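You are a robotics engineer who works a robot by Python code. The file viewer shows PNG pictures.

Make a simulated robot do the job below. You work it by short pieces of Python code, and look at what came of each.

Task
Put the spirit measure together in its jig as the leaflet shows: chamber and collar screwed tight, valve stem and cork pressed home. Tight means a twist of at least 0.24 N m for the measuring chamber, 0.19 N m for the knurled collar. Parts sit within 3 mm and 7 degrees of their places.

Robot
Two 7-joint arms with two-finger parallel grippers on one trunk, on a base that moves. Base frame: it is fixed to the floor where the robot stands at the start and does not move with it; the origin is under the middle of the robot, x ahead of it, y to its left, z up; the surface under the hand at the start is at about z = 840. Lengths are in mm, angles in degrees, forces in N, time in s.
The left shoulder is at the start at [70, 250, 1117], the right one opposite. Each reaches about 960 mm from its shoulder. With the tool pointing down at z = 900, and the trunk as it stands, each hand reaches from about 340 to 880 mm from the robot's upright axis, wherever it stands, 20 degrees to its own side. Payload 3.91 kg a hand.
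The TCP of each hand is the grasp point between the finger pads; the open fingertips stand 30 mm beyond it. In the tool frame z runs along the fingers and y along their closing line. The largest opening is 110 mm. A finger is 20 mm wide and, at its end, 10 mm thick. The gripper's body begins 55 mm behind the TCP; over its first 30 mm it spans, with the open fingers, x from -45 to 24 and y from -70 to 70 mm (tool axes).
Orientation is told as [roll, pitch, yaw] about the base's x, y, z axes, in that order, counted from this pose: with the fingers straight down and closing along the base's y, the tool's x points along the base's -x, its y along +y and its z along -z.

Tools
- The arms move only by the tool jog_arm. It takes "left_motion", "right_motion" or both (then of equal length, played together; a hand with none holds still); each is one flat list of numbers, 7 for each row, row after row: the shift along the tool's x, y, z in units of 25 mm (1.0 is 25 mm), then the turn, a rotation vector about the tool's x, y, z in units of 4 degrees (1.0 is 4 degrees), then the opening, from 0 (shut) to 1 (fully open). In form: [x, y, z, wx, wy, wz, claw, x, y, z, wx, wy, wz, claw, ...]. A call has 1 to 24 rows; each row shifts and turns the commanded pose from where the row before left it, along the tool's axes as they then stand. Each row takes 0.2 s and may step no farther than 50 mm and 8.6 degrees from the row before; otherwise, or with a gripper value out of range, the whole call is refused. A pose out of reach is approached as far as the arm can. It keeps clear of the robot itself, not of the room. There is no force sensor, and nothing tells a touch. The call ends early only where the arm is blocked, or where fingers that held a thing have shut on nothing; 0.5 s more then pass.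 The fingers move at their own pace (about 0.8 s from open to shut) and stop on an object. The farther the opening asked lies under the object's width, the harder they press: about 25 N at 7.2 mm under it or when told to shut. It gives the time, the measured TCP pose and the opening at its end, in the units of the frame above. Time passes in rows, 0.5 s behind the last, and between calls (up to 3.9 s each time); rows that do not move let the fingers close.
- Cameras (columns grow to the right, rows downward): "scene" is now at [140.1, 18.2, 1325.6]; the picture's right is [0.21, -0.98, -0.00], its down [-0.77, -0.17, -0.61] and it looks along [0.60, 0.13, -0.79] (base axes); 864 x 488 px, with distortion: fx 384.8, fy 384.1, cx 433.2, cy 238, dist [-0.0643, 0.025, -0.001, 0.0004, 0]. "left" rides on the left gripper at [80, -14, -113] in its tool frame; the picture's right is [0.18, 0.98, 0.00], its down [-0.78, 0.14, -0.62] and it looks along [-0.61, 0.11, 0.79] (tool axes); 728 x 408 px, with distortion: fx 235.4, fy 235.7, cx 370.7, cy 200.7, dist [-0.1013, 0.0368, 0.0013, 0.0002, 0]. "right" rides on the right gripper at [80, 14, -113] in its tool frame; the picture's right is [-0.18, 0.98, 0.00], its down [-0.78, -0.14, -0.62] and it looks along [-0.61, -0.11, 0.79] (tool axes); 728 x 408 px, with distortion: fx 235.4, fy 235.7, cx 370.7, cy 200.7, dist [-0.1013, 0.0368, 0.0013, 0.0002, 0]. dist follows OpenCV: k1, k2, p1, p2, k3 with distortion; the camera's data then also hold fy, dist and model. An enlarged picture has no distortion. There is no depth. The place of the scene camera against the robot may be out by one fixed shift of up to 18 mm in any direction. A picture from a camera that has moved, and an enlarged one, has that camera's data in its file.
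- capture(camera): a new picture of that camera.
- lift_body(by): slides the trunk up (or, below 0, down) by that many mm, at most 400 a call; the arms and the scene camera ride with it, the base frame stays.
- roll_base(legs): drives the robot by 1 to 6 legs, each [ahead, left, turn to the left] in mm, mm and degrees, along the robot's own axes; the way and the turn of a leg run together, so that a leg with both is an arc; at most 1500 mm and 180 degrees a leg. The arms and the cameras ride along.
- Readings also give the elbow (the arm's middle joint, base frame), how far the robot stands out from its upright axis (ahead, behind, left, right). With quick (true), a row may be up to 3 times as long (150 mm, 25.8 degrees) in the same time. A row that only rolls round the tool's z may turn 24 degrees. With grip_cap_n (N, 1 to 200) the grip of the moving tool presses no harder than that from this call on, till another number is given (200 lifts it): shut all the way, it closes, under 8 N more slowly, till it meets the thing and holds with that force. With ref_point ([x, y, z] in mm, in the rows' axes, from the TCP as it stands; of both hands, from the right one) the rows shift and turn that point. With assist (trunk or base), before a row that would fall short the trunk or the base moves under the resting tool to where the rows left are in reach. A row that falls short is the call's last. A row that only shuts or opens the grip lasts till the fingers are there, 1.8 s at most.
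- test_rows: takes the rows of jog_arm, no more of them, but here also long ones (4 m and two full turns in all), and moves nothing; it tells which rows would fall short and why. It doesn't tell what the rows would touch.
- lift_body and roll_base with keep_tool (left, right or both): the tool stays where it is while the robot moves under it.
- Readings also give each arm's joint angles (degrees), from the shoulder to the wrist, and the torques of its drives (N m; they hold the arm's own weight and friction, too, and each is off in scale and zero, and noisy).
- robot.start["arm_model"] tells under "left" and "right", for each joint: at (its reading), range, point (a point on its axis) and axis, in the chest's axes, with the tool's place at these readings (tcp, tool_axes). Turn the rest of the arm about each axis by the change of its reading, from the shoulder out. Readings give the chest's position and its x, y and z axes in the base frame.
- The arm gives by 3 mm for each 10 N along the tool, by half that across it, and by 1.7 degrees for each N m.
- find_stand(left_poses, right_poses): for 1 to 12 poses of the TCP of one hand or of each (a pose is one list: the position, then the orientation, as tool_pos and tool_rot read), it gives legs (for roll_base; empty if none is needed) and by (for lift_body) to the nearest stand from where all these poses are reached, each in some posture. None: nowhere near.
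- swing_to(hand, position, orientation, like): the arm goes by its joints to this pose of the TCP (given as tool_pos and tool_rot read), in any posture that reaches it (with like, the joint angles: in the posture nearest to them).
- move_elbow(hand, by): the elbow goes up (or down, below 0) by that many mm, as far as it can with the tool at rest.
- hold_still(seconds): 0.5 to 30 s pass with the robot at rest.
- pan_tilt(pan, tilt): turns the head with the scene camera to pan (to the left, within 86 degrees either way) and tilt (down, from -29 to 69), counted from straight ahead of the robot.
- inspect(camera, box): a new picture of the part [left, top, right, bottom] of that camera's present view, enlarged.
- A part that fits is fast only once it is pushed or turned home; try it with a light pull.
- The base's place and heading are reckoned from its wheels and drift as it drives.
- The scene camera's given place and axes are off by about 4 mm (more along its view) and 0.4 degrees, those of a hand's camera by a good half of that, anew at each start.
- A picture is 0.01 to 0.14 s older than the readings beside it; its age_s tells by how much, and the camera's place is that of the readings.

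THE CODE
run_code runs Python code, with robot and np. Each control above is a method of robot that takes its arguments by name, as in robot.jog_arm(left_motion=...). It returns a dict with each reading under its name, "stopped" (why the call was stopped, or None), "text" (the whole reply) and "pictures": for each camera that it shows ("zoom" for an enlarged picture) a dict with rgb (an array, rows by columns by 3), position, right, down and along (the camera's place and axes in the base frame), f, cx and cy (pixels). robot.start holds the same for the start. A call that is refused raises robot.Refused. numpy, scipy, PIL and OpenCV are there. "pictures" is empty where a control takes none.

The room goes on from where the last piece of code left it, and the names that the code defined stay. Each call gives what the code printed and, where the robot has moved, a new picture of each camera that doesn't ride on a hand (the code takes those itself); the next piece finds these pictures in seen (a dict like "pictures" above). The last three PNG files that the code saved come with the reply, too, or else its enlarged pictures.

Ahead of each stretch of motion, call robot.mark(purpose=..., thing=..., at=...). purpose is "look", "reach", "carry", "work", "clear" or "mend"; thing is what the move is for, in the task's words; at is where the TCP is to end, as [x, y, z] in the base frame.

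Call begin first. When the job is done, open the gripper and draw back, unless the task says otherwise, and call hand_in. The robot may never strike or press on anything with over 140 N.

Request:
begin()

```text
The code runs in /workdir/runs/start0.
clock: 0.0
left_tool_pos: [551.7, 269.1, 1105.8]
left_tool_rot: [0.0, 0.1, -0.1]
left_finger_gap: 110.0
left_joint angles: [92.6, 48.5, -65.5, 103.0, 98.1, -115.2, 56.7]
left_joint torques: [25.76, 0.6, 13.91, -2.01, -0.07, -0.23, 0.11]
left_elbow: [348.2, 538.6, 1137.7]
right_tool_pos: [567.7, -305.0, 1171.9]
right_tool_rot: [0.0, 0.1, 0.1]
right_finger_gap: 110.1
right_joint angles: [107.0, 49.7, -76.4, 93.9, -76.1, 115.2, -131.4]
right_joint torques: [29.01, -0.65, 10.14, -4.45, -0.07, -0.19, -0.25]
right_elbow: [332.0, -541.5, 1199.9]
trunk travel left (down, up): [-552.0, 388.0]
robot x, y, heading: [-3.3, 1.2, 0.0]
stands out: [627.0, 290.0, 621.0, 623.0]
chest position: [4.3, 0.3, 1117.2]
chest axes: [[1.0, 0.0, -0.0039], [0.0, 1.0, 0.0001], [0.0039, -0.0001, 1.0]]
head pan, tilt: [12.1, 52.1]
at 0 s; pictures: scene
```

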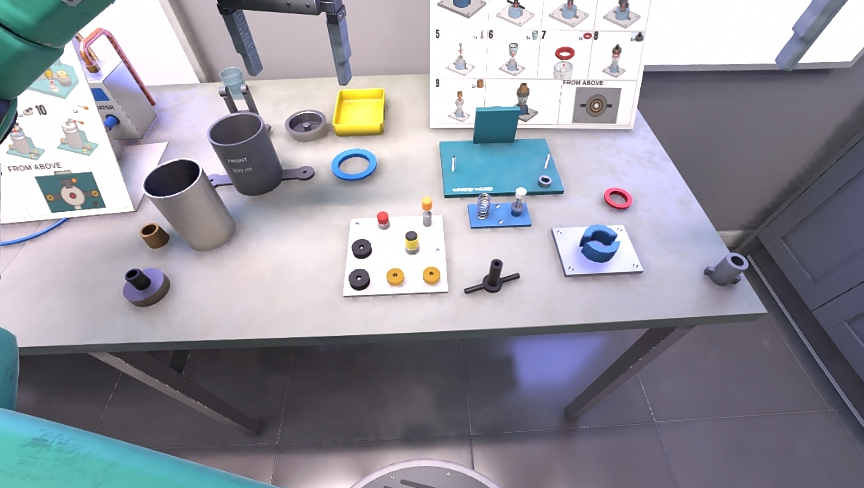

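```python
print(robot.start.keys())
print(robot.start['text'])
print(robot.start['arm_model'])
r=robot.inspect(camera='scene',box=[420,0,660,136])
print(r['text'])
for k,v in r['pictures']['zoom'].items():
    if k!='rgb': print(k,v)
print(r['pictures']['zoom']['rgb'].shape)
from PIL import Image
for c in ['left','right']:
    r2=robot.capture(camera=c)
    Image.fromarray(r2['pictures'][c]['rgb']).save(c+'.png')
Image.fromarray(r['pictures']['zoom']['rgb']).save('z.png')
```

```text
dict_keys(['stopped', 'text', 'clock', 'left_tool_pos', 'left_tool_rot', 'left_finger_gap', 'left_joint angles', 'left_joint torques', 'left_elbow', 'right_tool_pos', 'right_tool_rot', 'right_finger_gap', 'right_joint angles', 'right_joint torques', 'right_elbow', 'trunk travel left (down, up)', 'robot x, y, heading', 'stands out', 'chest position', 'chest axes', 'head pan, tilt', 'pictures', 'arm_model'])
clock: 0.0
left_tool_pos: [551.7, 269.1, 1105.8]
left_tool_rot: [0.0, 0.1, -0.1]
left_finger_gap: 110.0
left_joint angles: [92.6, 48.5, -65.5, 103.0, 98.1, -115.2, 56.7]
left_joint torques: [25.76, 0.6, 13.91, -2.01, -0.07, -0.23, 0.11]
left_elbow: [348.2, 538.6, 1137.7]
right_tool_pos: [567.7, -305.0, 1171.9]
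right_tool_rot: [0.0, 0.1, 0.1]
right_finger_gap: 110.1
right_joint angles: [107.0, 49.7, -76.4, 93.9, -76.1, 115.2, -131.4]
right_joint torques: [29.01, -0.65, 10.14, -4.45, -0.07, -0.19, -0.25]
right_elbow: [332.0, -541.5, 1199.9]
trunk travel left (down, up): [-552.0, 388.0]
robot x, y, heading: [-3.3, 1.2, 0.0]
stands out: [627.0, 290.0, 621.0, 623.0]
chest position: [4.3, 0.3, 1117.2]
chest axes: [[1.0, 0.0, -0.0039], [0.0, 1.0, 0.0001], [0.0039, -0.0001, 1.0]]
head pan, tilt: [12.1, 52.1]
{'left': {'at': [92.62, 48.5, -65.47, 103.03, 98.12, -115.23, 56.73], 'range': [[-66.0, 170.0], [-23.0, 147.0], [-147.0, 147.0], [2.0, 144.0], [-164.0, 164.0], [-115.0, 115.0], [-172.0, 172.0]], 'point': [[65.6, 174.5, 0.6], [65.6, 250.1, 0.6], [145.0, 340.0, 4.5], [343.5, 537.6, 22.7], [417.9, 459.9, 76.2], [542.1, 269.7, 184.3], [542.4, 269.7, 129.3]], 'axis': [[0.0, -1.0, 0.0001], [-0.0497, 0.0001, 0.9988], [-0.6618, -0.7489, -0.0329], [0.3558, -0.2752, -0.8931], [-0.4937, 0.7561, -0.4296], [-0.8359, -0.5489, -0.0056], [-0.0067, 0.0, 1.0]], 'slides': [False, False, False, False, False, False, False], 'tcp': [543.4, 269.7, -5.7], 'tool_axes': [[-1.0, -0.0003, -0.0067], [-0.0003, 1.0, 0.0], [0.0067, 0.0, -1.0]]}, 'right': {'at': [107.01, 49.73, -76.37, 93.92, -76.12, 115.25, -131.36], 'range': [[-66.0, 170.0], [-23.0, 147.0], [-147.0, 147.0], [2.0, 144.0], [-164.0, 164.0], [-115.0, 115.0], [-172.0, 172.0]], 'point': [[65.6, -174.3, 0.6], [65.6, -249.9, 0.6], [139.7, -341.5, 23.6], [325.3, -542.5, 86.1], [409.0, -476.5, 141.5], [558.6, -305.7, 249.8], [559.0, -305.7, 194.8]], 'axis': [[0.0, -1.0, 0.0001], [0.2963, -0.0001, -0.9551], [0.6174, -0.763, 0.1916], [-0.4596, -0.1522, 0.875], [0.5947, 0.6789, 0.4305], [-0.7506, 0.6608, -0.0052], [0.0068, -0.0001, -1.0]], 'slides': [False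, False, False, False, False, False, False], 'tcp': [559.9, -305.7, 59.8], 'tool_axes': [[-1.0, 0.0, -0.0068], [0.0, 1.0, -0.0001], [0.0068, -0.0001, -1.0]]}}
3.38 times; it has an f, cx and cy of its own
position [ 140.1   18.2 1325.6]
right [ 2.103e-01 -9.776e-01 -9.000e-04]
down [-0.7739 -0.1659 -0.6112]
along [ 0.5974  0.1292 -0.7915]
f 1301.8
cx 58.2
cy 833.3
age_s 0.017
(486, 864, 3)
at 0 s; pictures: left.png, right.png, z.png
```

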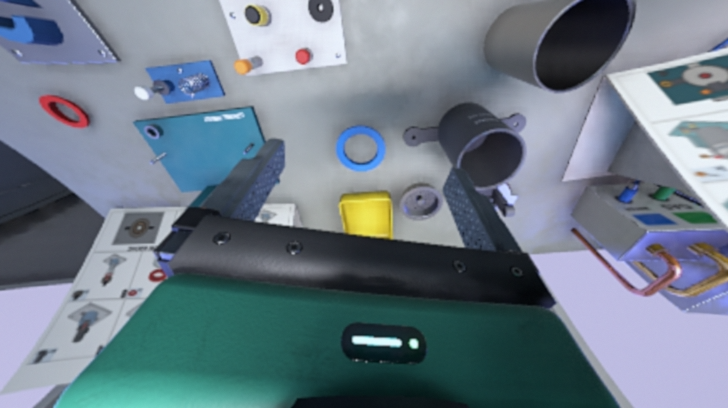

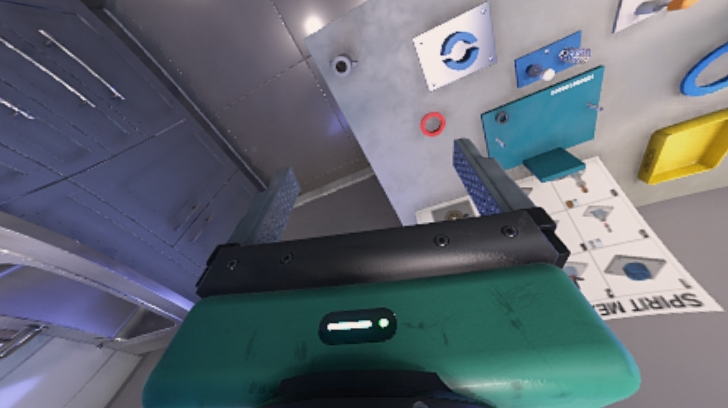

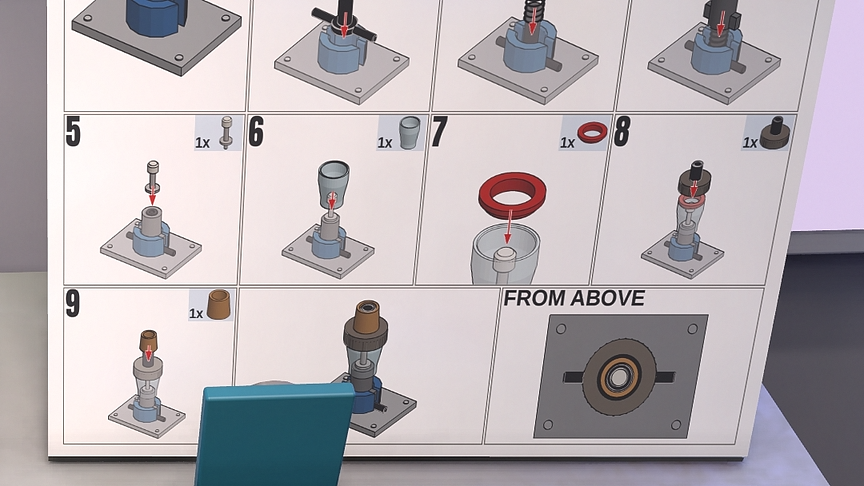

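```python
robot.mark(purpose='look',thing='leaflet',at=[567.7,-305,1171.9])
S0=robot.capture(camera='scene')['pictures']['scene']
Z0={}
for n,b in dict(jig=[530,190,674,286],tee=[440,230,560,310],stand=[450,170,570,240],body=[670,225,790,305],cork=[100,200,220,320],cham=[180,50,300,130]).items():
    Z0[n]=robot.inspect(camera='scene',box=b)['pictures']['zoom']
r=robot.pan_tilt(pan=0,tilt=36)
print(r['text'])
```

```text
clock: 1.2
left_tool_pos: [551.9, 268.9, 1105.9]
left_tool_rot: [0.0, 0.1, -0.1]
left_finger_gap: 110.0
left_joint angles: [92.6, 48.4, -65.5, 102.9, 98.2, -115.3, 56.7]
left_joint torques: [25.91, 1.34, 14.1, -2.1, -0.04, -0.22, 0.14]
left_elbow: [346.6, 539.1, 1138.9]
right_tool_pos: [568.0, -305.3, 1172.0]
right_tool_rot: [0.0, 0.1, 0.1]
right_finger_gap: 110.1
right_joint angles: [107.0, 49.7, -76.4, 93.8, -76.1, 115.3, -131.4]
right_joint torques: [29.05, -0.66, 10.04, -4.41, 0.07, -0.08, -0.34]
right_elbow: [332.0, -541.5, 1199.9]
trunk travel left (down, up): [-552.0, 388.0]
robot x, y, heading: [-3.3, 1.2, 0.0]
stands out: [627.0, 290.0, 620.0, 622.0]
chest position: [4.3, 0.3, 1117.2]
chest axes: [[1.0, 0.0, -0.0039], [0.0, 1.0, 0.0001], [0.0039, -0.0001, 1.0]]
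head pan, tilt: [0.0, 36.0]
at 1 s; pictures: scene, 009_zoom.png, 010_zoom.png, 011_zoom.png
```

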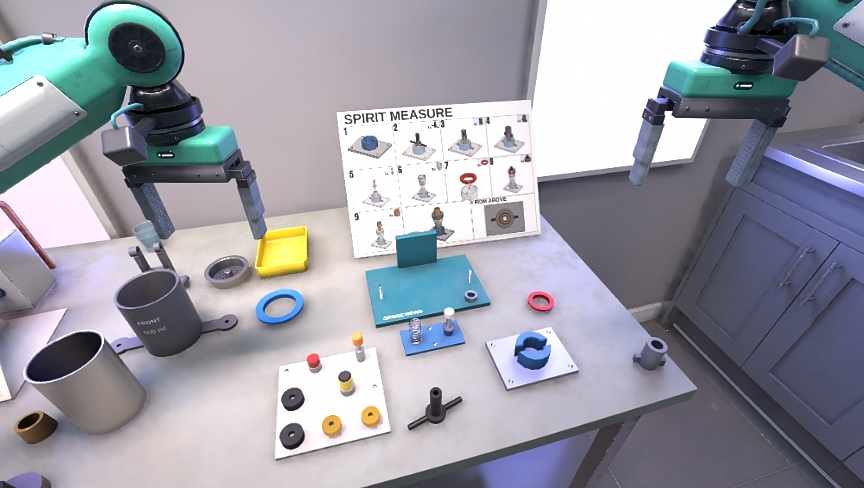

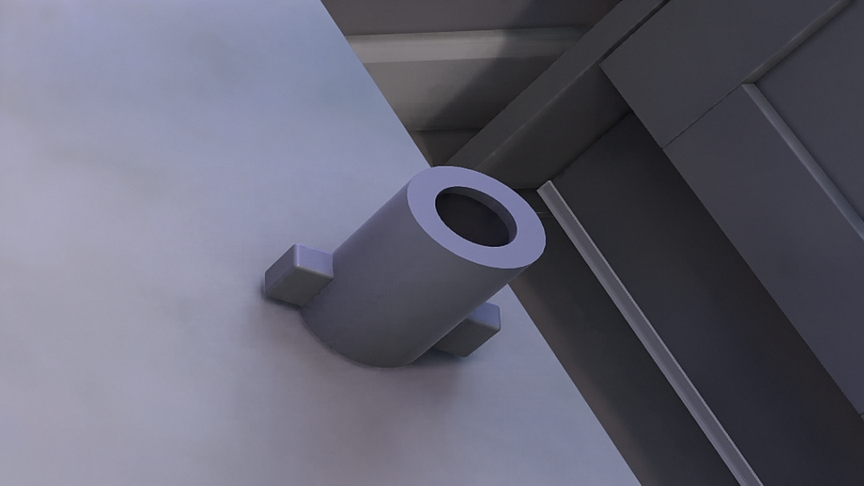

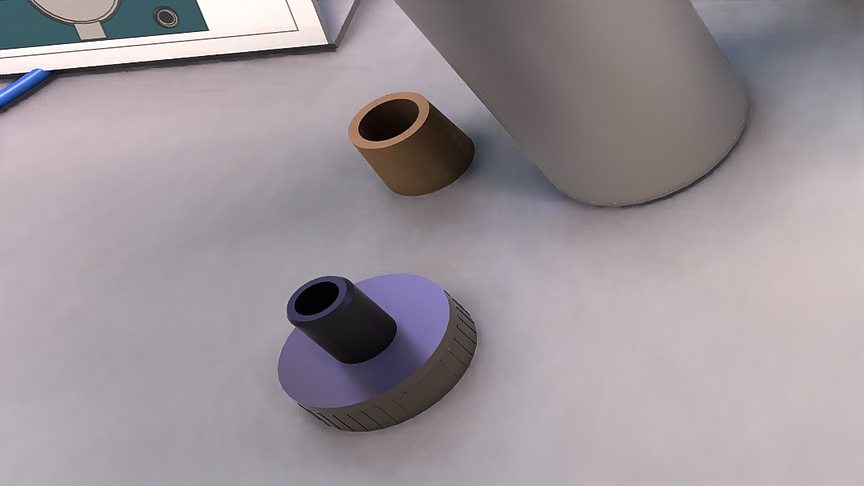

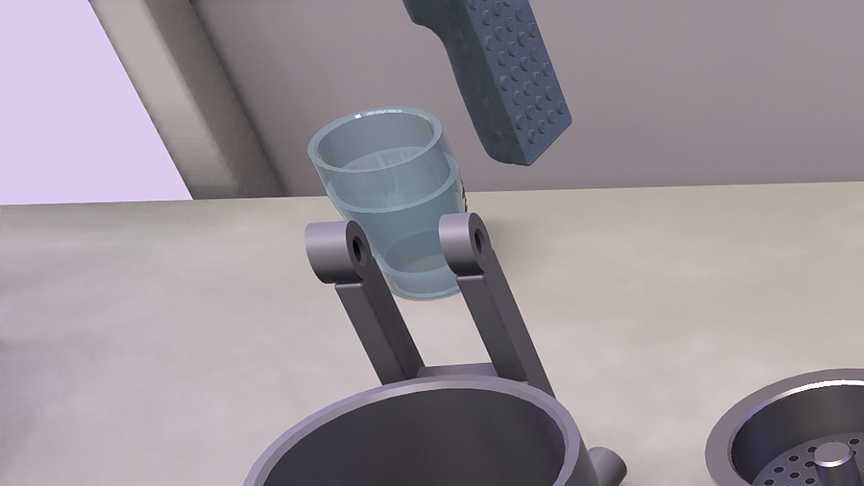

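```python
def Z(box,name=None,cam='scene'):
    p=robot.inspect(camera=cam,box=[int(x) for x in box])['pictures']['zoom']
    if name: Image.fromarray(p['rgb']).save(name+'.png')
    return p
Z([335,98,445,168],'a');Z([435,98,545,168],'b');Z([340,160,450,215],'c');
```

```text
at 1 s; pictures: a.png, b.png, c.png
```

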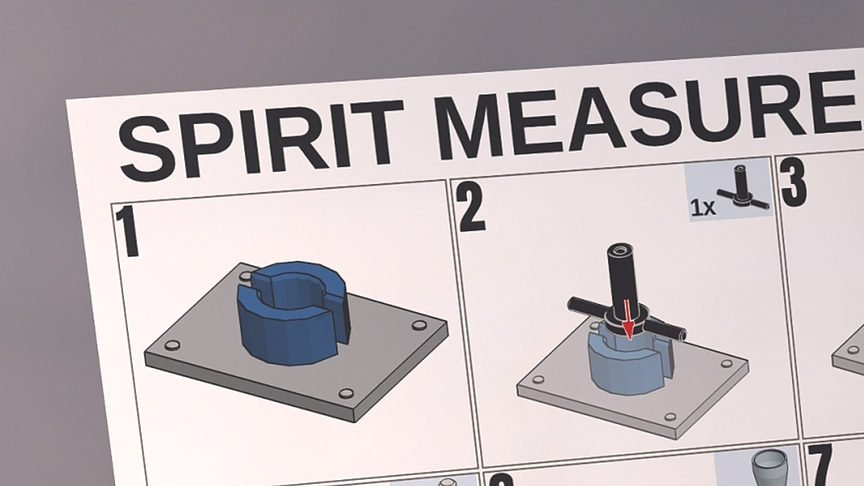

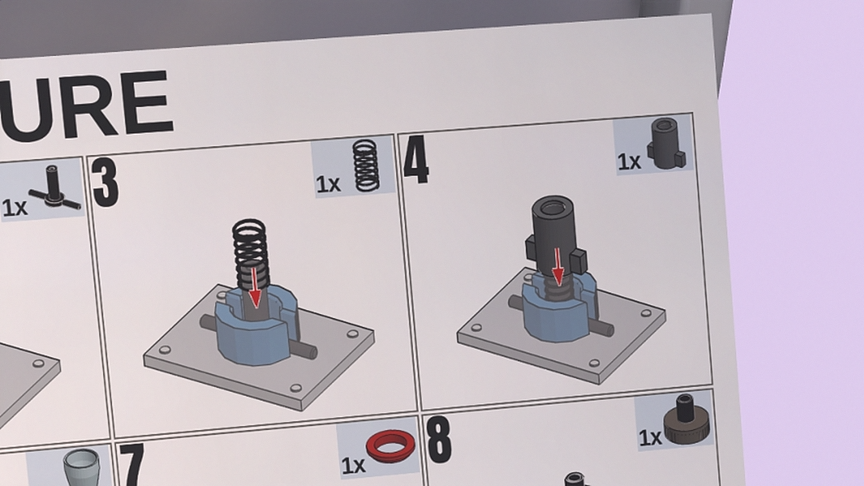

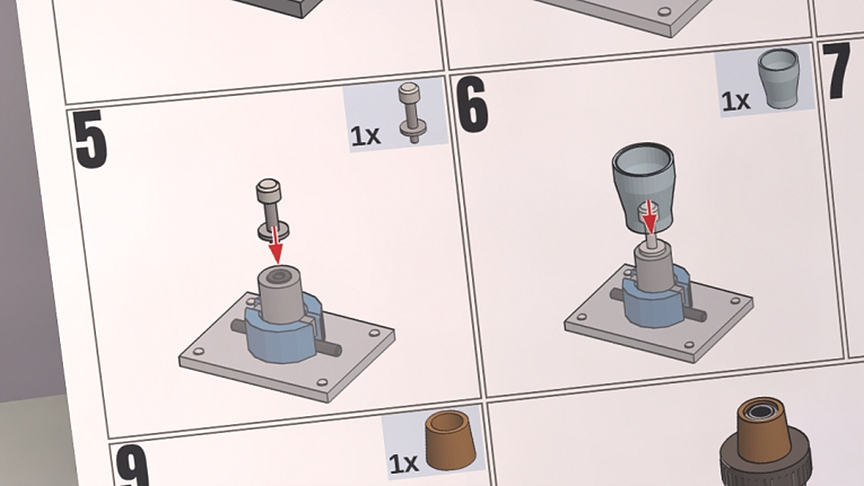

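```python
Z([435,150,545,205],'a');Z([345,200,465,255],'b');Z([450,190,550,245],'c');
```

```text
at 1 s; pictures: a.png, b.png, c.png
```

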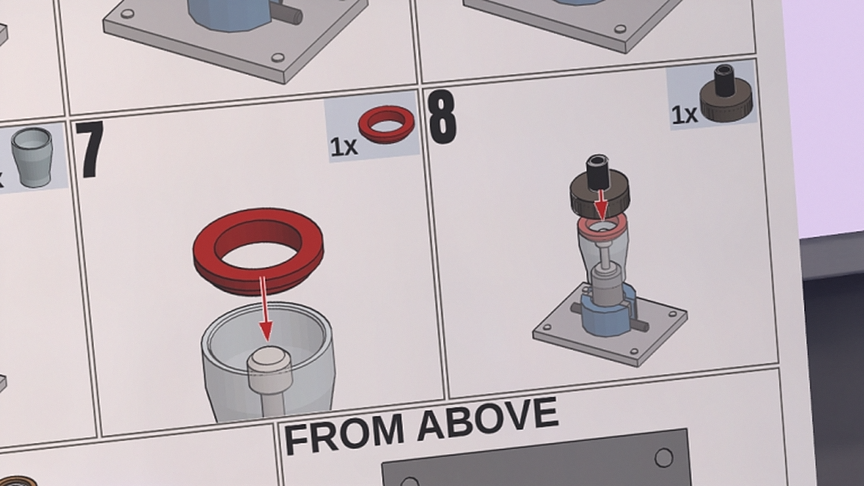

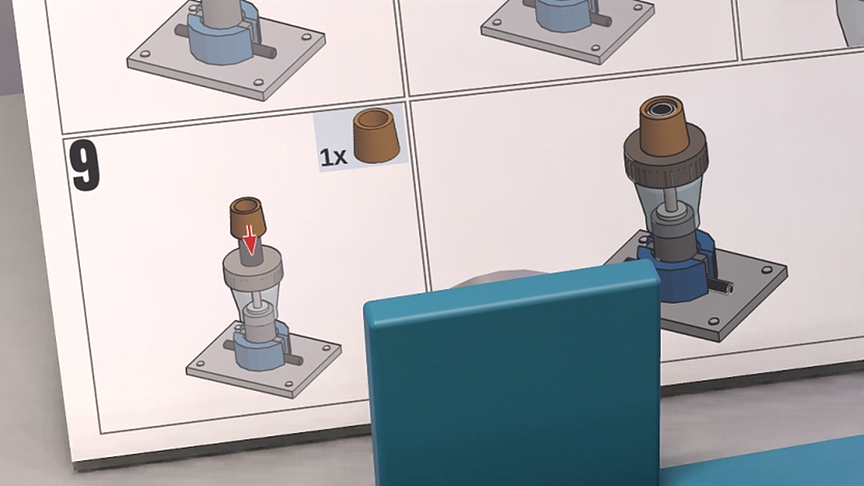

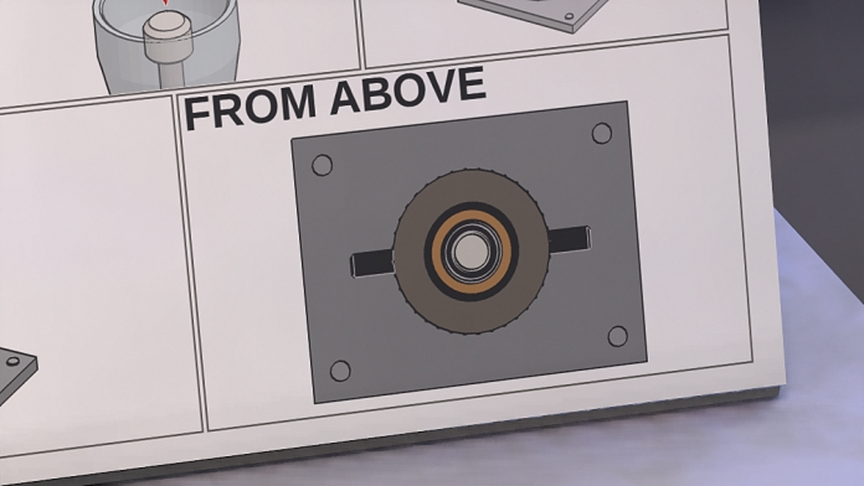

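```python
for n in ['jig','tee','stand']: Image.fromarray(Z0[n]['rgb']).save(n+'.png')
```

```text
at 1 s; pictures: jig.png, tee.png, stand.png
```

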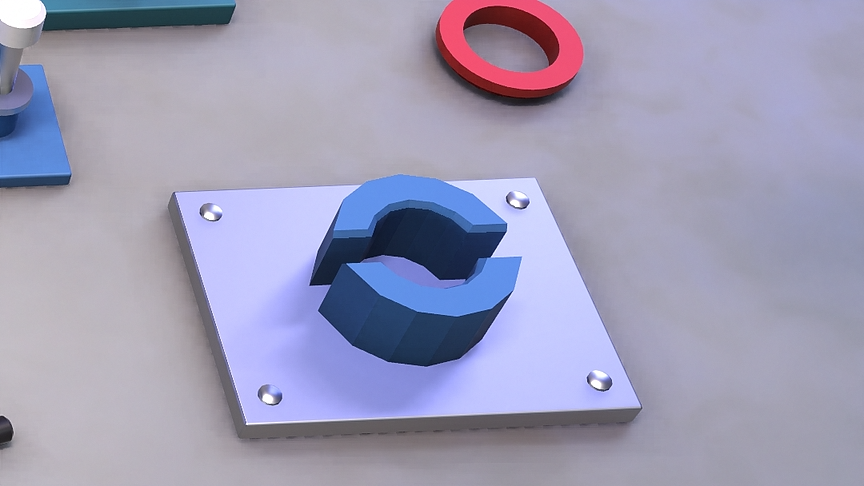

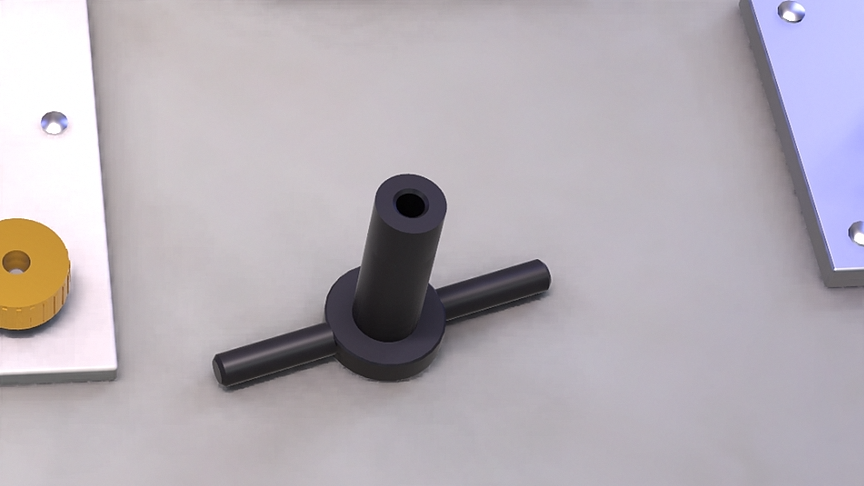

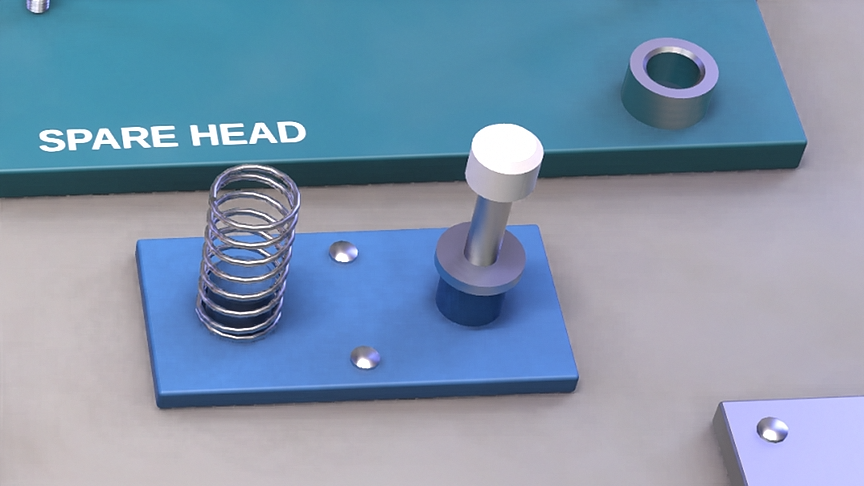

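```python
lib = r'''
import numpy as np, cv2
from PIL import Image, ImageDraw
from scipy.spatial.transform import Rotation as Rot
from scipy.optimize import least_squares
def Kof(p):
    return np.array([[p['f'],0,p['cx']],[0,p.get('fy',p['f']),p['cy']],[0,0,1.]])
def Dof(p):
    d=p.get('dist',None)
    return np.zeros(5) if d is None else np.array(d,float)
def Rof(p):
    M=np.array([p['right'],p['down'],p['along']],float).T
    u,s,vt=np.linalg.svd(M); return u@vt
def ray(p,uv):
    uv=np.array(uv,float).reshape(-1,1,2)
    n=cv2.undistortPointsIter(uv,Kof(p),Dof(p),None,None,(3,100,1e-10)).reshape(-1,2)
    d=np.c_[n,np.ones(len(n))]@Rof(p).T
    d/=np.linalg.norm(d,axis=1)[:,None]
    return d if len(d)>1 else d[0]
def onz(p,uv,z):
    d=np.atleast_2d(ray(p,uv)); o=np.array(p['position'],float)
    P=o+d*((z-o[2])/d[:,2])[:,None]
    return P if len(P)>1 else P[0]
def proj(p,P):
    P=np.atleast_2d(np.array(P,float))
    c=(P-np.array(p['position']))@Rof(p)
    x=c[:,0]/c[:,2]; y=c[:,1]/c[:,2]
    k1,k2,p1,p2,k3=Dof(p); r2=x*x+y*y
    g=1+k1*r2+k2*r2*r2+k3*r2**3
    xd=x*g+2*p1*x*y+p2*(r2+2*x*x); yd=y*g+p1*(r2+2*y*y)+2*p2*x*y
    K=Kof(p)
    out=np.c_[K[0,0]*xd+K[0,2],K[1,1]*yd+K[1,2]]
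    return out if len(out)>1 else out[0]
def tri(obs):
    A=np.zeros((3,3));b=np.zeros(3)
    for p,uv in obs:
        d=ray(p,uv);M=np.eye(3)-np.outer(d,d);A+=M;b+=M@np.array(p['position'])
    X=np.linalg.solve(A,b)
    res=[np.linalg.norm(np.cross(X-np.array(p['position']),ray(p,uv))) for p,uv in obs]
    return X,np.round(res,2)
def circ(c,r,n=72,R=None):
    t=np.linspace(0,2*np.pi,n,endpoint=False)
    Q=np.c_[r*np.cos(t),r*np.sin(t),0*t]
    if R is not None: Q=Q@R.T
    return np.array(c,float)+Q
def fitcirc(p,uvs,z):
    P=onz(p,uvs,z)[:,:2]
    A=np.c_[2*P,np.ones(len(P))];s=np.linalg.lstsq(A,(P**2).sum(1),rcond=None)[0]
    r=np.sqrt(s[2]+s[0]**2+s[1]**2)
    return np.round([s[0],s[1],z],2),round(2*r,2),np.round(np.std(np.linalg.norm(P-s[:2],axis=1)),2)
def draw(p,curves,name,scale=1):
    im=np.ascontiguousarray(p['rgb']).copy()
    if scale!=1: im=cv2.resize(im,None,fx=scale,fy=scale,interpolation=cv2.INTER_CUBIC)
    cols=[(0,255,0),(255,255,0),(0,255,255),(255,0,255),(255,128,0)]
    for i,c in enumerate(curves):
        uv=(np.atleast_2d(proj(p,c))+.5)*scale-.5
        for u in uv:
            if np.all(np.abs(u)<1e4): cv2.circle(im,(int(round(u[0]*16)),int(round(u[1]*16))),16 if len(uv)>1 else 40,cols[i%5],-1,cv2.LINE_AA,4)
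    Image.fromarray(im).save(name+'.png')
def save(p,name): Image.fromarray(p['rgb']).save(name+'.png')
R0=np.diag([-1.,1,-1])
def Rtool(rpy): return Rot.from_euler('xyz',rpy,degrees=True).as_matrix()@R0
def rpyof(R): return Rot.from_matrix(R@R0).as_euler('xyz',degrees=True)
np.set_printoptions(precision=2,suppress=True,linewidth=150)
'''
exec(lib)
print({k:v for k,v in S0.items() if k!='rgb'})
S1=robot.capture(camera='scene')['pictures']['scene']
L1=robot.capture(camera='left')['pictures']['left']
R1=robot.capture(camera='right')['pictures']['right']
print({k:v for k,v in R1.items() if k!='rgb'})
for n,uv in dict(tee=(492,286),jig=(597,252),spring=(483,217),stem=(517,214),body=(722,277),seal=(617,200),cork=(157,241),collar=(149,292),cham=(240,96),tc=(767,313),tc2=(20,347),tc3=(160,86),pot=(257,178),cup=(208,232)).items():
    print(n,onz(S0,uv,840))
ZR1=Z([400,0,520,100],'a','right'); ZL1=Z([0,0,130,130],'b','left'); ZL2=Z([460,150,560,230],'c','left')
```

```text
{'position': array([ 140.1,   18.2, 1325.6]), 'right': array([ 0.21, -0.98, -0.  ]), 'down': array([-0.77, -0.17, -0.61]), 'along': array([ 0.6 ,  0.13, -0.79]), 'f': 384.8, 'cx': 433.2, 'cy': 238.0, 'fy': 384.1, 'dist': array([-0.06,  0.03, -0.  ,  0.  ,  0.  ]), 'model': 'radial', 'age_s': 0.017}
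{'position': array([ 488.9, -291. , 1285.3]), 'right': array([ 0.18,  0.98, -0.  ]), 'down': array([ 0.78, -0.14,  0.61]), 'along': array([ 0.6 , -0.11, -0.79]), 'f': 235.4, 'cx': 370.7, 'cy': 200.7, 'fy': 235.7, 'dist': array([-0.1 ,  0.04,  0.  ,  0.  ,  0.  ]), 'model': 'radial', 'age_s': 0.036}
tee [437.99  -4.92 840.  ]
jig [ 533.11 -159.21  840.  ]
spring [567.29  25.66 840.  ]
stem [585.97 -29.44 840.  ]
body [ 524.78 -346.93  840.  ]
seal [ 656.18 -199.44  840.  ]
cork [405.66 536.78 840.  ]
collar [319.15 487.4  840.  ]
cham [817.42 619.4  840.  ]
tc [ 473.37 -397.24  840.  ]
tc2 [205.44 605.9  840.  ]
tc3 [821.11 839.   840.  ]
pot [575.17 444.53 840.  ]
cup [440.75 463.08 840.  ]
at 1 s; pictures: a.png, b.png, c.png
```

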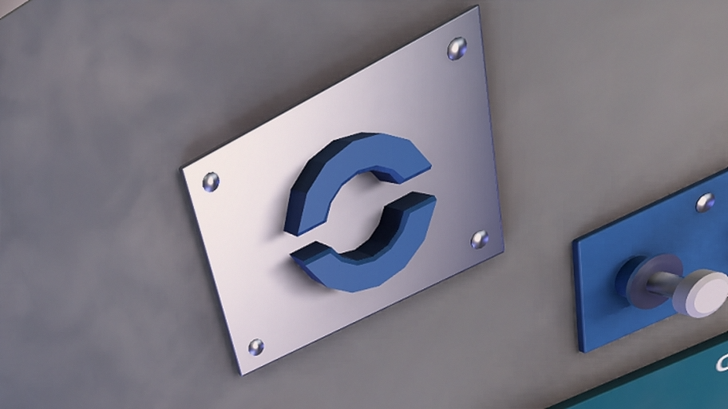

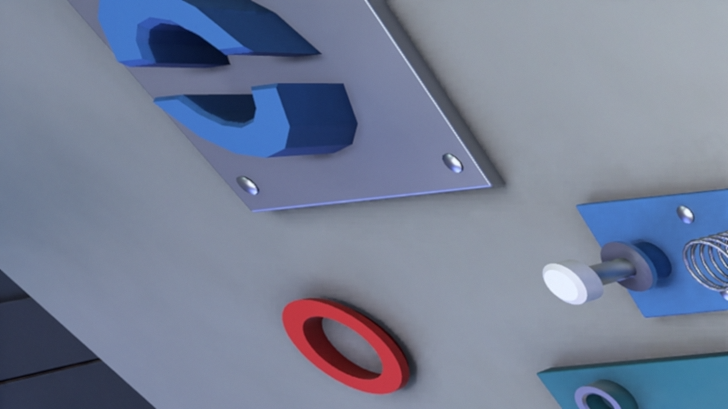

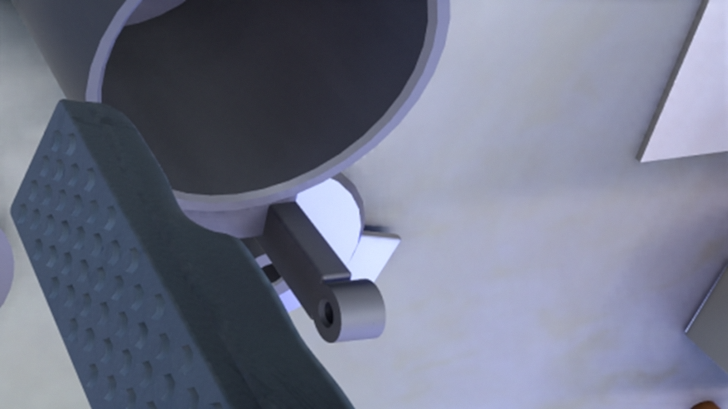

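```python
J=Z0['jig']
pts={'FL':[(J,(211,212)),(ZR1,(480,239)),(ZL1,(452,162))],'FR':[(J,(518,200)),(ZR1,(256,347)),(ZL1,(247,185))],'NL':[(J,(270,395)),(ZR1,(457,48))],'NR':[(J,(600,381)),(ZR1,(210,181))],
'stemtop':[(Z0['stand'],(507,150)),(ZR1,(705,294)),(ZL1,(564,285))]}
for k,o in pts.items():
    print(k,'SR',tri(o[:2]))
    if len(o)>2: print('   RL',tri(o[1:]),'SL',tri(o[::2]))
ZR2=Z([300,30,400,100],'a','right'); ZR3=Z([390,95,480,150],'b','right'); ZR4=Z([505,25,615,95],'c','right')
```

```text
FL SR (array([564.82, -99.27, 839.14]), array([2.34, 2.34]))
   RL (array([ 563.84, -104.05,  854.62]), array([0.05, 0.05])) SL (array([ 560.52, -102.08,  849.57]), array([6.19, 6.19]))
FR SR (array([ 591.29, -197.88,  838.88]), array([2.42, 2.42]))
   RL (array([ 589.59, -199.52,  855.33]), array([0.36, 0.36])) SL (array([ 587.08, -199.23,  849.14]), array([6.18, 6.18]))
NL SR (array([ 495.88, -117.71,  838.86]), array([2.31, 2.31]))
NR SR (array([ 522.14, -216.48,  838.71]), array([2.21, 2.21]))
stemtop SR (array([593.09, -26.67, 888.44]), array([1.71, 1.71]))
   RL (array([591.51, -34.23, 902.49]), array([0.86, 0.86])) SL (array([588.06, -30.04, 899.48]), array([6.62, 6.62]))
at 1 s; pictures: a.png, b.png, c.png
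```

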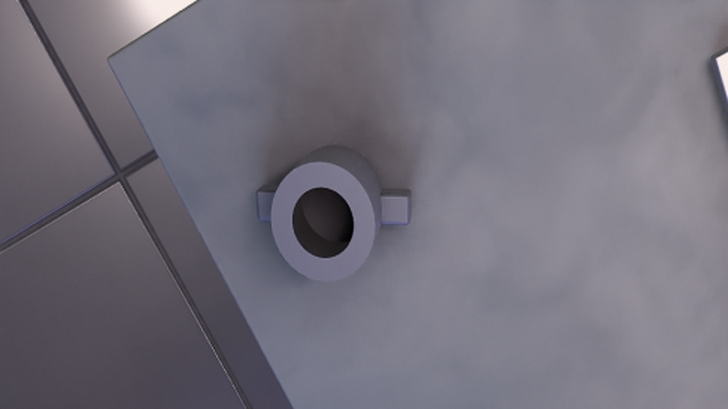

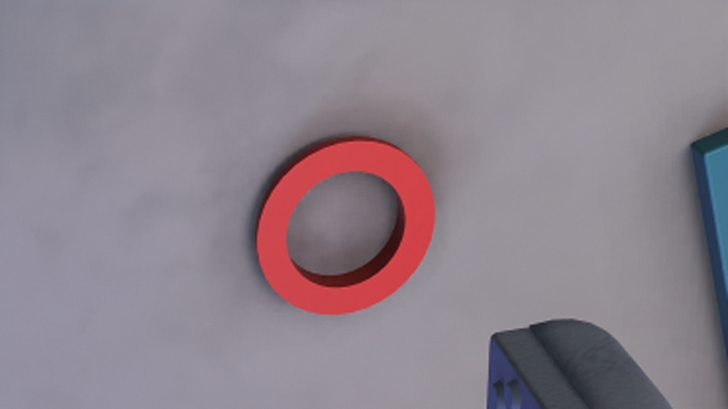

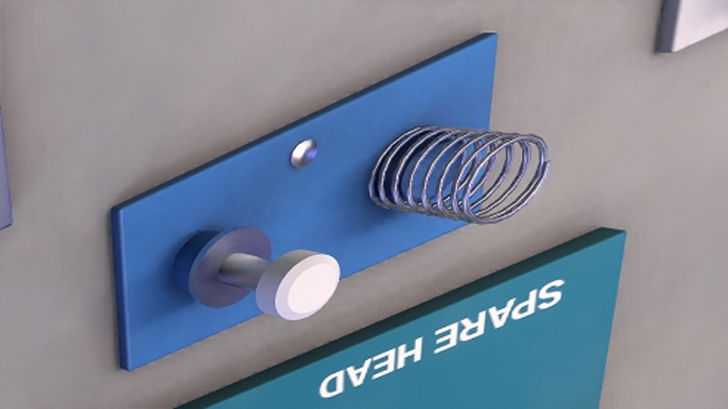

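```python
ZL3=Z([120,40,240,110],'a','left'); ZL4=Z([300,115,420,183],'b','left'); ZL5=Z([220,0,360,80],'c','left')
```

```text
at 1 s; pictures: a.png, b.png, c.png
```

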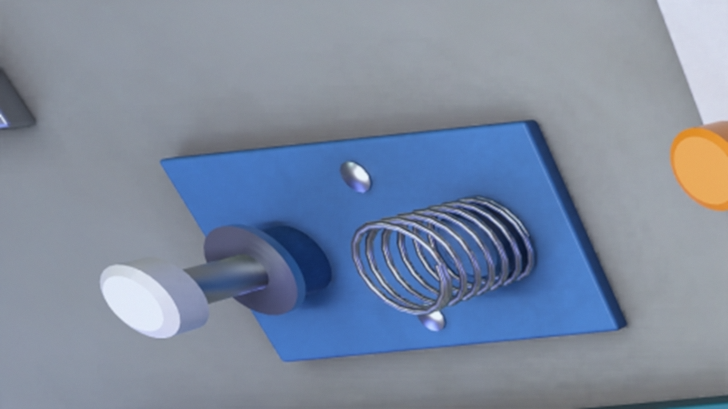

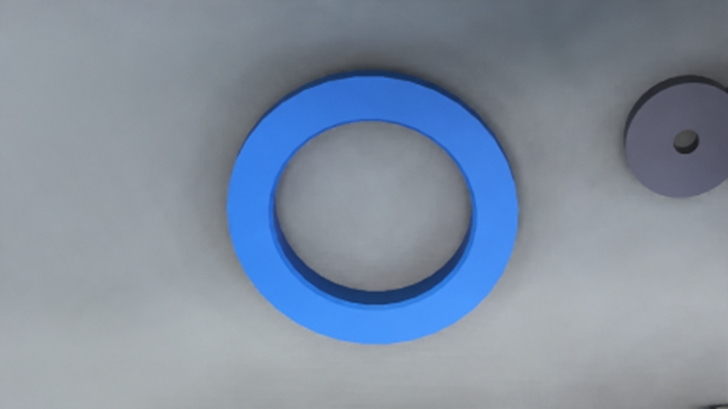

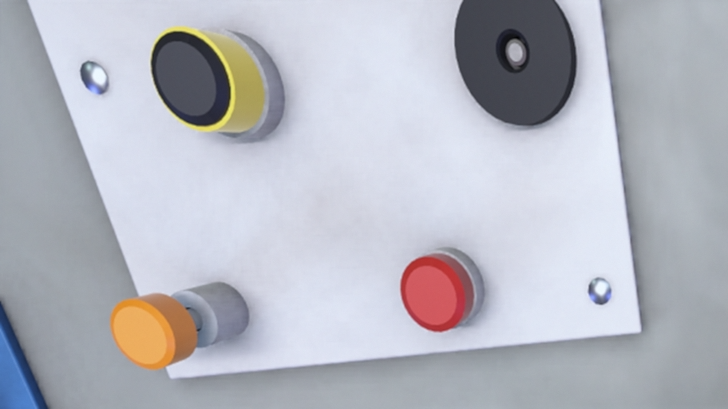

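```python
ZS1=Z([360,290,504,371],'a'); ZS2=Z([460,315,604,396],'b'); ZS3=Z([240,285,400,385],'c')
```

```text
at 1 s; pictures: a.png, b.png, c.png
```

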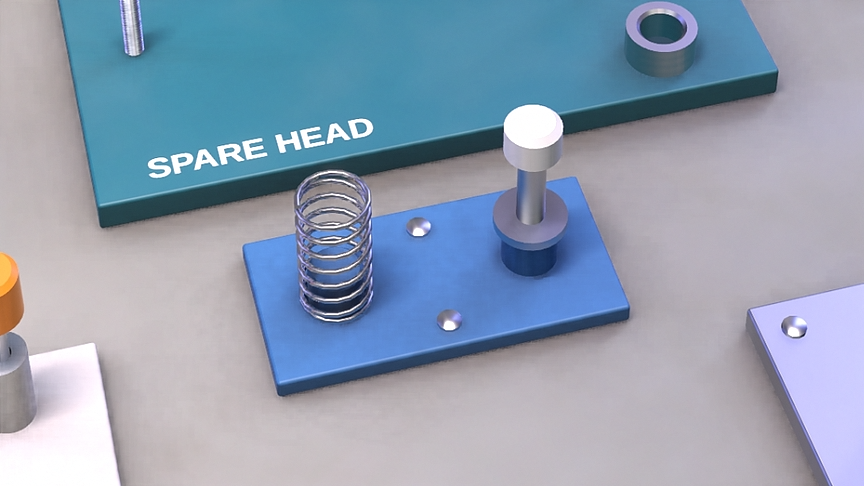

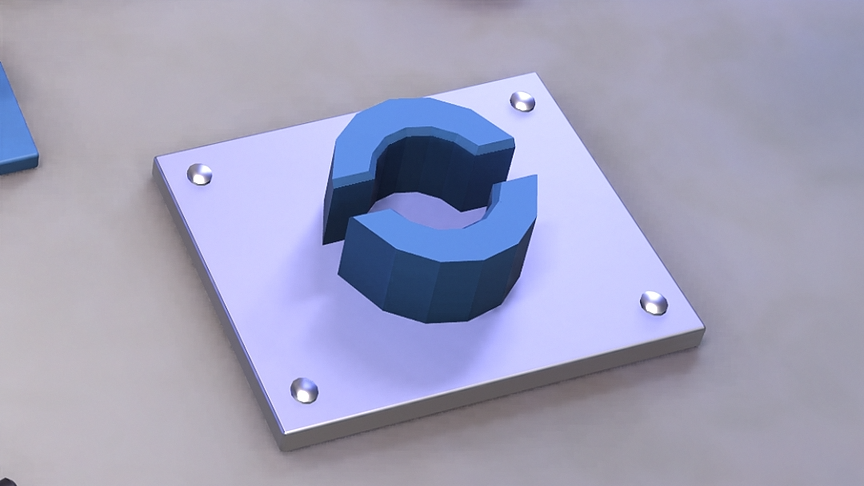

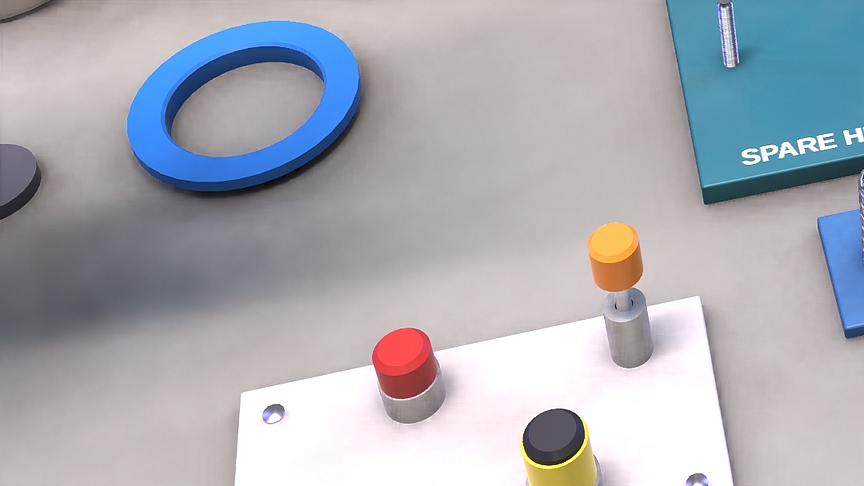

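```python
ZS4=Z([85,205,229,286],'a'); ZS5=Z([580,315,724,396],'b'); ZS6=Z([365,370,509,451],'c')
print(proj(L1,[800,600,870]),proj(R1,[800,600,870]))
```

```text
[495.88 239.58] [1129.53   89.88]
at 1 s; pictures: a.png, b.png, c.png
```

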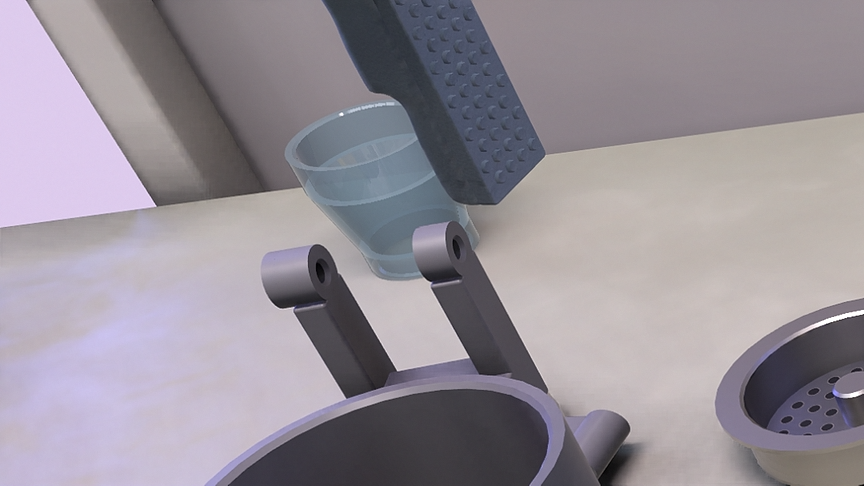

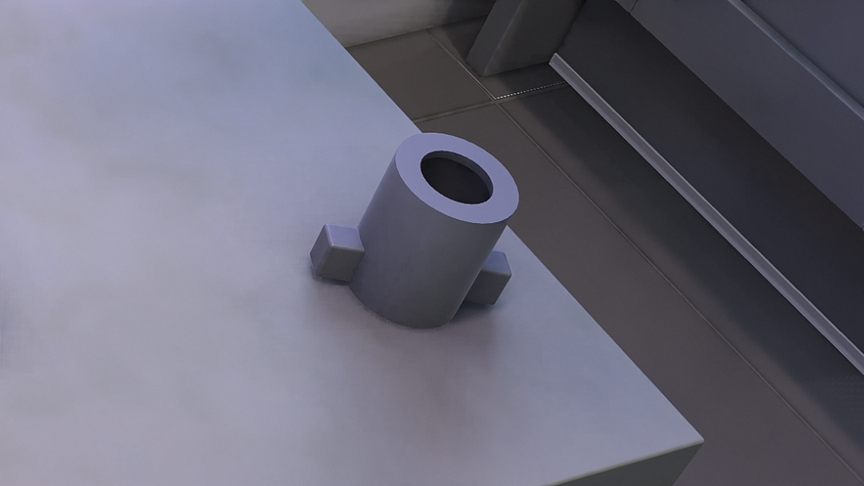

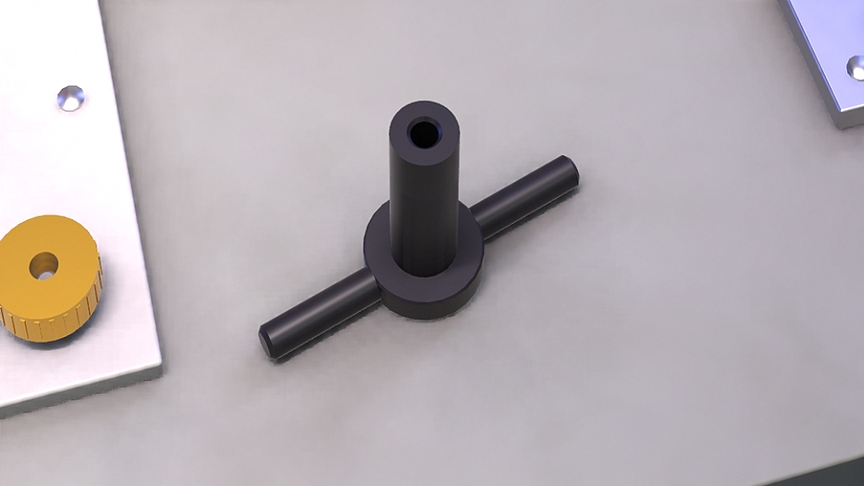

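```python
lib2=r'''
CAL={'scene':np.zeros(9),'left':np.zeros(6),'right':np.zeros(6)}
def corr(p,cal=None,dv=None):
    c=(cal or CAL)[p['cam']]
    R=Rof(p); pos=np.array(p['position'],float)+R@c[:3]
    if p['cam']=='scene': pos=pos+c[6:9]
    R2=R@Rot.from_rotvec(np.radians(c[3:6])).as_matrix()
    if dv is not None:
        pos=pos+dv[:3]; R2=Rot.from_rotvec(np.radians(dv[3:6])).as_matrix()@R2
    q=dict(p); q['position']=pos; q['right']=R2[:,0]; q['down']=R2[:,1]; q['along']=R2[:,2]
    return q
def Z(box,name=None,cam='scene'):
    p=robot.inspect(camera=cam,box=[int(round(x)) for x in box])['pictures']['zoom']; p['cam']=cam
    if name: save(p,name)
    return p
def cap(cam,name=None):
    p=robot.capture(camera=cam)['pictures'][cam]; p['cam']=cam
    if name: save(p,name)
    return p
def ZP(cam,P,name=None,mag=6):
    p=cap(cam); H,W=p['rgb'].shape[:2]
    u=proj(corr(p),P); w=W/mag; h=H/mag
    l=min(max(u[0]-w/2,0),W-w); t=min(max(u[1]-h/2,0),H-h)
    return Z([l,t,l+w,t+h],name,cam)
def vkey(p): return (p['cam'],)+tuple(np.round(p['position'],1))+tuple(np.round(p['along'],4))
OBS=[]
def ob(name,*l):
    for p,uv in zip(l[::2],l[1::2]): OBS.append((name,p,np.array(uv,float)))
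PT={};DV={}
def bundle(sv=(0.25,0.05),show=True):
    global CAL
    names=sorted({o[0] for o in OBS}); keys=sorted({vkey(o[1]) for o in OBS})
    for n in names:
        if n not in PT: PT[n]=tri([(corr(p),uv) for m,p,uv in OBS if m==n])[0]
    x0=np.r_[CAL['scene'],CAL['left'],CAL['right'],np.concatenate([PT[n] for n in names]),np.concatenate([DV.get(k,np.zeros(6)) for k in keys])]
    pics={}
    for i,(n,p,uv) in enumerate(OBS): pics.setdefault(id(p),[p,[],[],[]]); e=pics[id(p)]; e[1].append(names.index(n)); e[2].append(uv); e[3].append(i)
    N=len(names)
    def un(x): return {'scene':x[:9],'left':x[9:15],'right':x[15:21]},x[21:21+3*N].reshape(-1,3),x[21+3*N:].reshape(-1,6)
    def f(x):
        cal,P,dv=un(x); r=np.zeros((len(OBS),2))
        for p,ii,uv,oi in pics.values():
            q=corr(p,cal,dv[keys.index(vkey(p))]); r[oi]=(np.atleast_2d(proj(q,P[ii]))-np.array(uv))/1.0
        pr=np.r_[x[:3]/[2.5,2.5,4],x[3:6]/.3,x[6:9]/10,x[9:12]/[1.3,1.3,2.2],x[12:15]/.17,x[15:18]/[1.3,1.3,2.2],x[18:21]/.17,(dv/np.repeat(sv,3)).ravel()]
        return np.r_[r.ravel(),pr,EXTRA(cal,dict(zip(names,P)))]
    s=least_squares(f,x0,loss='soft_l1',f_scale=2.0)
    cal,P,dv=un(s.x); CAL.update(cal); PT.update(dict(zip(names,P))); DV.update(dict(zip(keys,dv)))
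    r=s.fun[:2*len(OBS)].reshape(-1,2)
    sd=np.sqrt(np.diag(np.linalg.inv(s.jac.T@s.jac)))
    if show:
        print('rms',np.sqrt((r**2).mean()))
        print('scene',cal['scene'],sd[:9]);print('left',cal['left'],sd[9:15]);print('right',cal['right'],sd[15:21])
        for i,n in enumerate(names): print(n,P[i],sd[21+3*i:24+3*i],'maxres',np.round(max(np.abs(r[j]).max() for j,o in enumerate(OBS) if o[0]==n),1))
def EXTRA(cal,P): return np.zeros(0)
def C(p): return corr(p,None,DV.get(vkey(p)))
'''
exec(lib2)
for p in list(Z0.values())+[S0,S1,ZS1,ZS2,ZS3,ZS4,ZS5,ZS6]: p['cam']='scene'
for p in [L1,ZL1,ZL2,ZL3,ZL4,ZL5]: p['cam']='left'
for p in [R1,ZR1,ZR2,ZR3,ZR4]: p['cam']='right'
ST=Z0['stand']
ob('jFL',J,(211,212),ZR1,(480,239),ZL1,(452,162),ZS2,(199.5,174),ZS1,(794,326.5))
ob('jFR',J,(518,200),ZR1,(256,347),ZL1,(247,185),ZS2,(522.5,101.5))
ob('jNL',J,(270,395),ZR1,(457,48),ZS2,(304,390.5))
ob('jNR',J,(600,381),ZR1,(210,181),ZS2,(653.5,302.5))
ob('stemtop',ST,(507,149),ZR4,(312,288),ZL3,(133,303),ZS1,(533,124))
ob('sN',ST,(365.5,357.5),ZR4,(304,153),ZL3,(356,177),ZS1,(449,319.5))
ob('sF',ST,(343.5,251.5),ZS1,(418.5,226.5),ZL3,(432,319))
ob('red',ZL5,(433,292),ZS3,(402.5,349))
ob('orange',ZL5,(139,333),ZS3,(613.5,241))
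ob('black',ZL5,(185,78),ZS3,(554,430))
ob('wFL',ZL5,(599.5,290),ZS3,(273.5,413.5))
ob('wR',ZL5,(94.5,77),ZS6,(71,98),Z0['tee'],(54,123))
ob('bodytop',ZR2,(323,222),ZS5,(456.5,177),Z0['body'],(475.5,216))
ob('tcorner',ZR2,(109,60),ZS5,(702,440))
bundle()
print(DV)
```

```text
rms 0.522229259433062
scene [ 1.69 -1.86 -1.34  0.15 -0.28 -0.03  8.73 -6.53  1.36] [2.39 2.03 2.46 0.2  0.16 0.13 3.04 3.12 3.28]
left [ 0.03 -0.82  2.73  0.09 -0.03  0.02] [1.29 1.2  2.15 0.16 0.14 0.12]
right [ 0.09  0.67 -3.1  -0.08  0.03  0.03] [1.28 1.19 2.15 0.15 0.14 0.13]
black [483.93 117.96 887.6 ] [1.69 1.35 2.68] maxres 0.2
bodytop [ 530.92 -342.91  892.29] [1.83 1.89 2.94] maxres 0.2
jFL [ 563.76 -102.05  854.46] [1.84 1.39 2.83] maxres 0.6
jFR [ 589.74 -198.11  854.13] [1.94 1.54 2.93] maxres 0.5
jNL [ 496.47 -120.32  854.53] [1.75 1.44 2.82] maxres 0.2
jNR [ 522.18 -216.2   854.78] [1.81 1.58 2.9 ] maxres 0.7
orange [537.95 106.91 907.18] [1.73 1.32 2.62] maxres 0.0
red [519.67 174.35 876.99] [1.76 1.42 2.85] maxres 1.1
sF [600.59   0.44 852.3 ] [1.89 1.31 2.84] maxres 0.5
sN [567.57  -8.39 852.48] [1.83 1.32 2.82] maxres 0.7
stemtop [590.8  -30.9  904.69] [1.82 1.3  2.6 ] maxres 2.5
tcorner [ 485.09 -399.93  845.82] [1.86 2.19 3.25] maxres 0.4
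wFL [513.21 217.94 853.22] [1.8  1.53 3.02] maxres 0.7
wR [489.08  79.63 852.39] [1.73 1.35 2.78] maxres 0.5
{('left', np.float64(472.3), np.float64(254.4), np.float64(1221.4), np.float64(0.6041), np.float64(0.1107), np.float64(-0.7892)): array([-0.  ,  0.  , -0.04, -0.  ,  0.01, -0.  ]), ('right', np.float64(488.9), np.float64(-291.0), np.float64(1285.3), np.float64(0.6032), np.float64(-0.1104), np.float64(-0.7899)): array([-0.  ,  0.  ,  0.04,  0.  , -0.01, -0.  ]), ('scene', np.float64(140.1), np.float64(18.2), np.float64(1325.6), np.float64(0.5974), np.float64(0.1292), np.float64(-0.7915)): array([ 0.05,  0.05,  0.02,  0.02, -0.02,  0.02]), ('scene', np.float64(158.4), np.float64(-0.1), np.float64(1352.5), np.float64(0.8071), np.float64(0.0), np.float64(-0.5904)): array([-0.05, -0.05, -0.02, -0.01,  0.02, -0.02])}
at 1 s; pictures: none, as the robot has not moved
```

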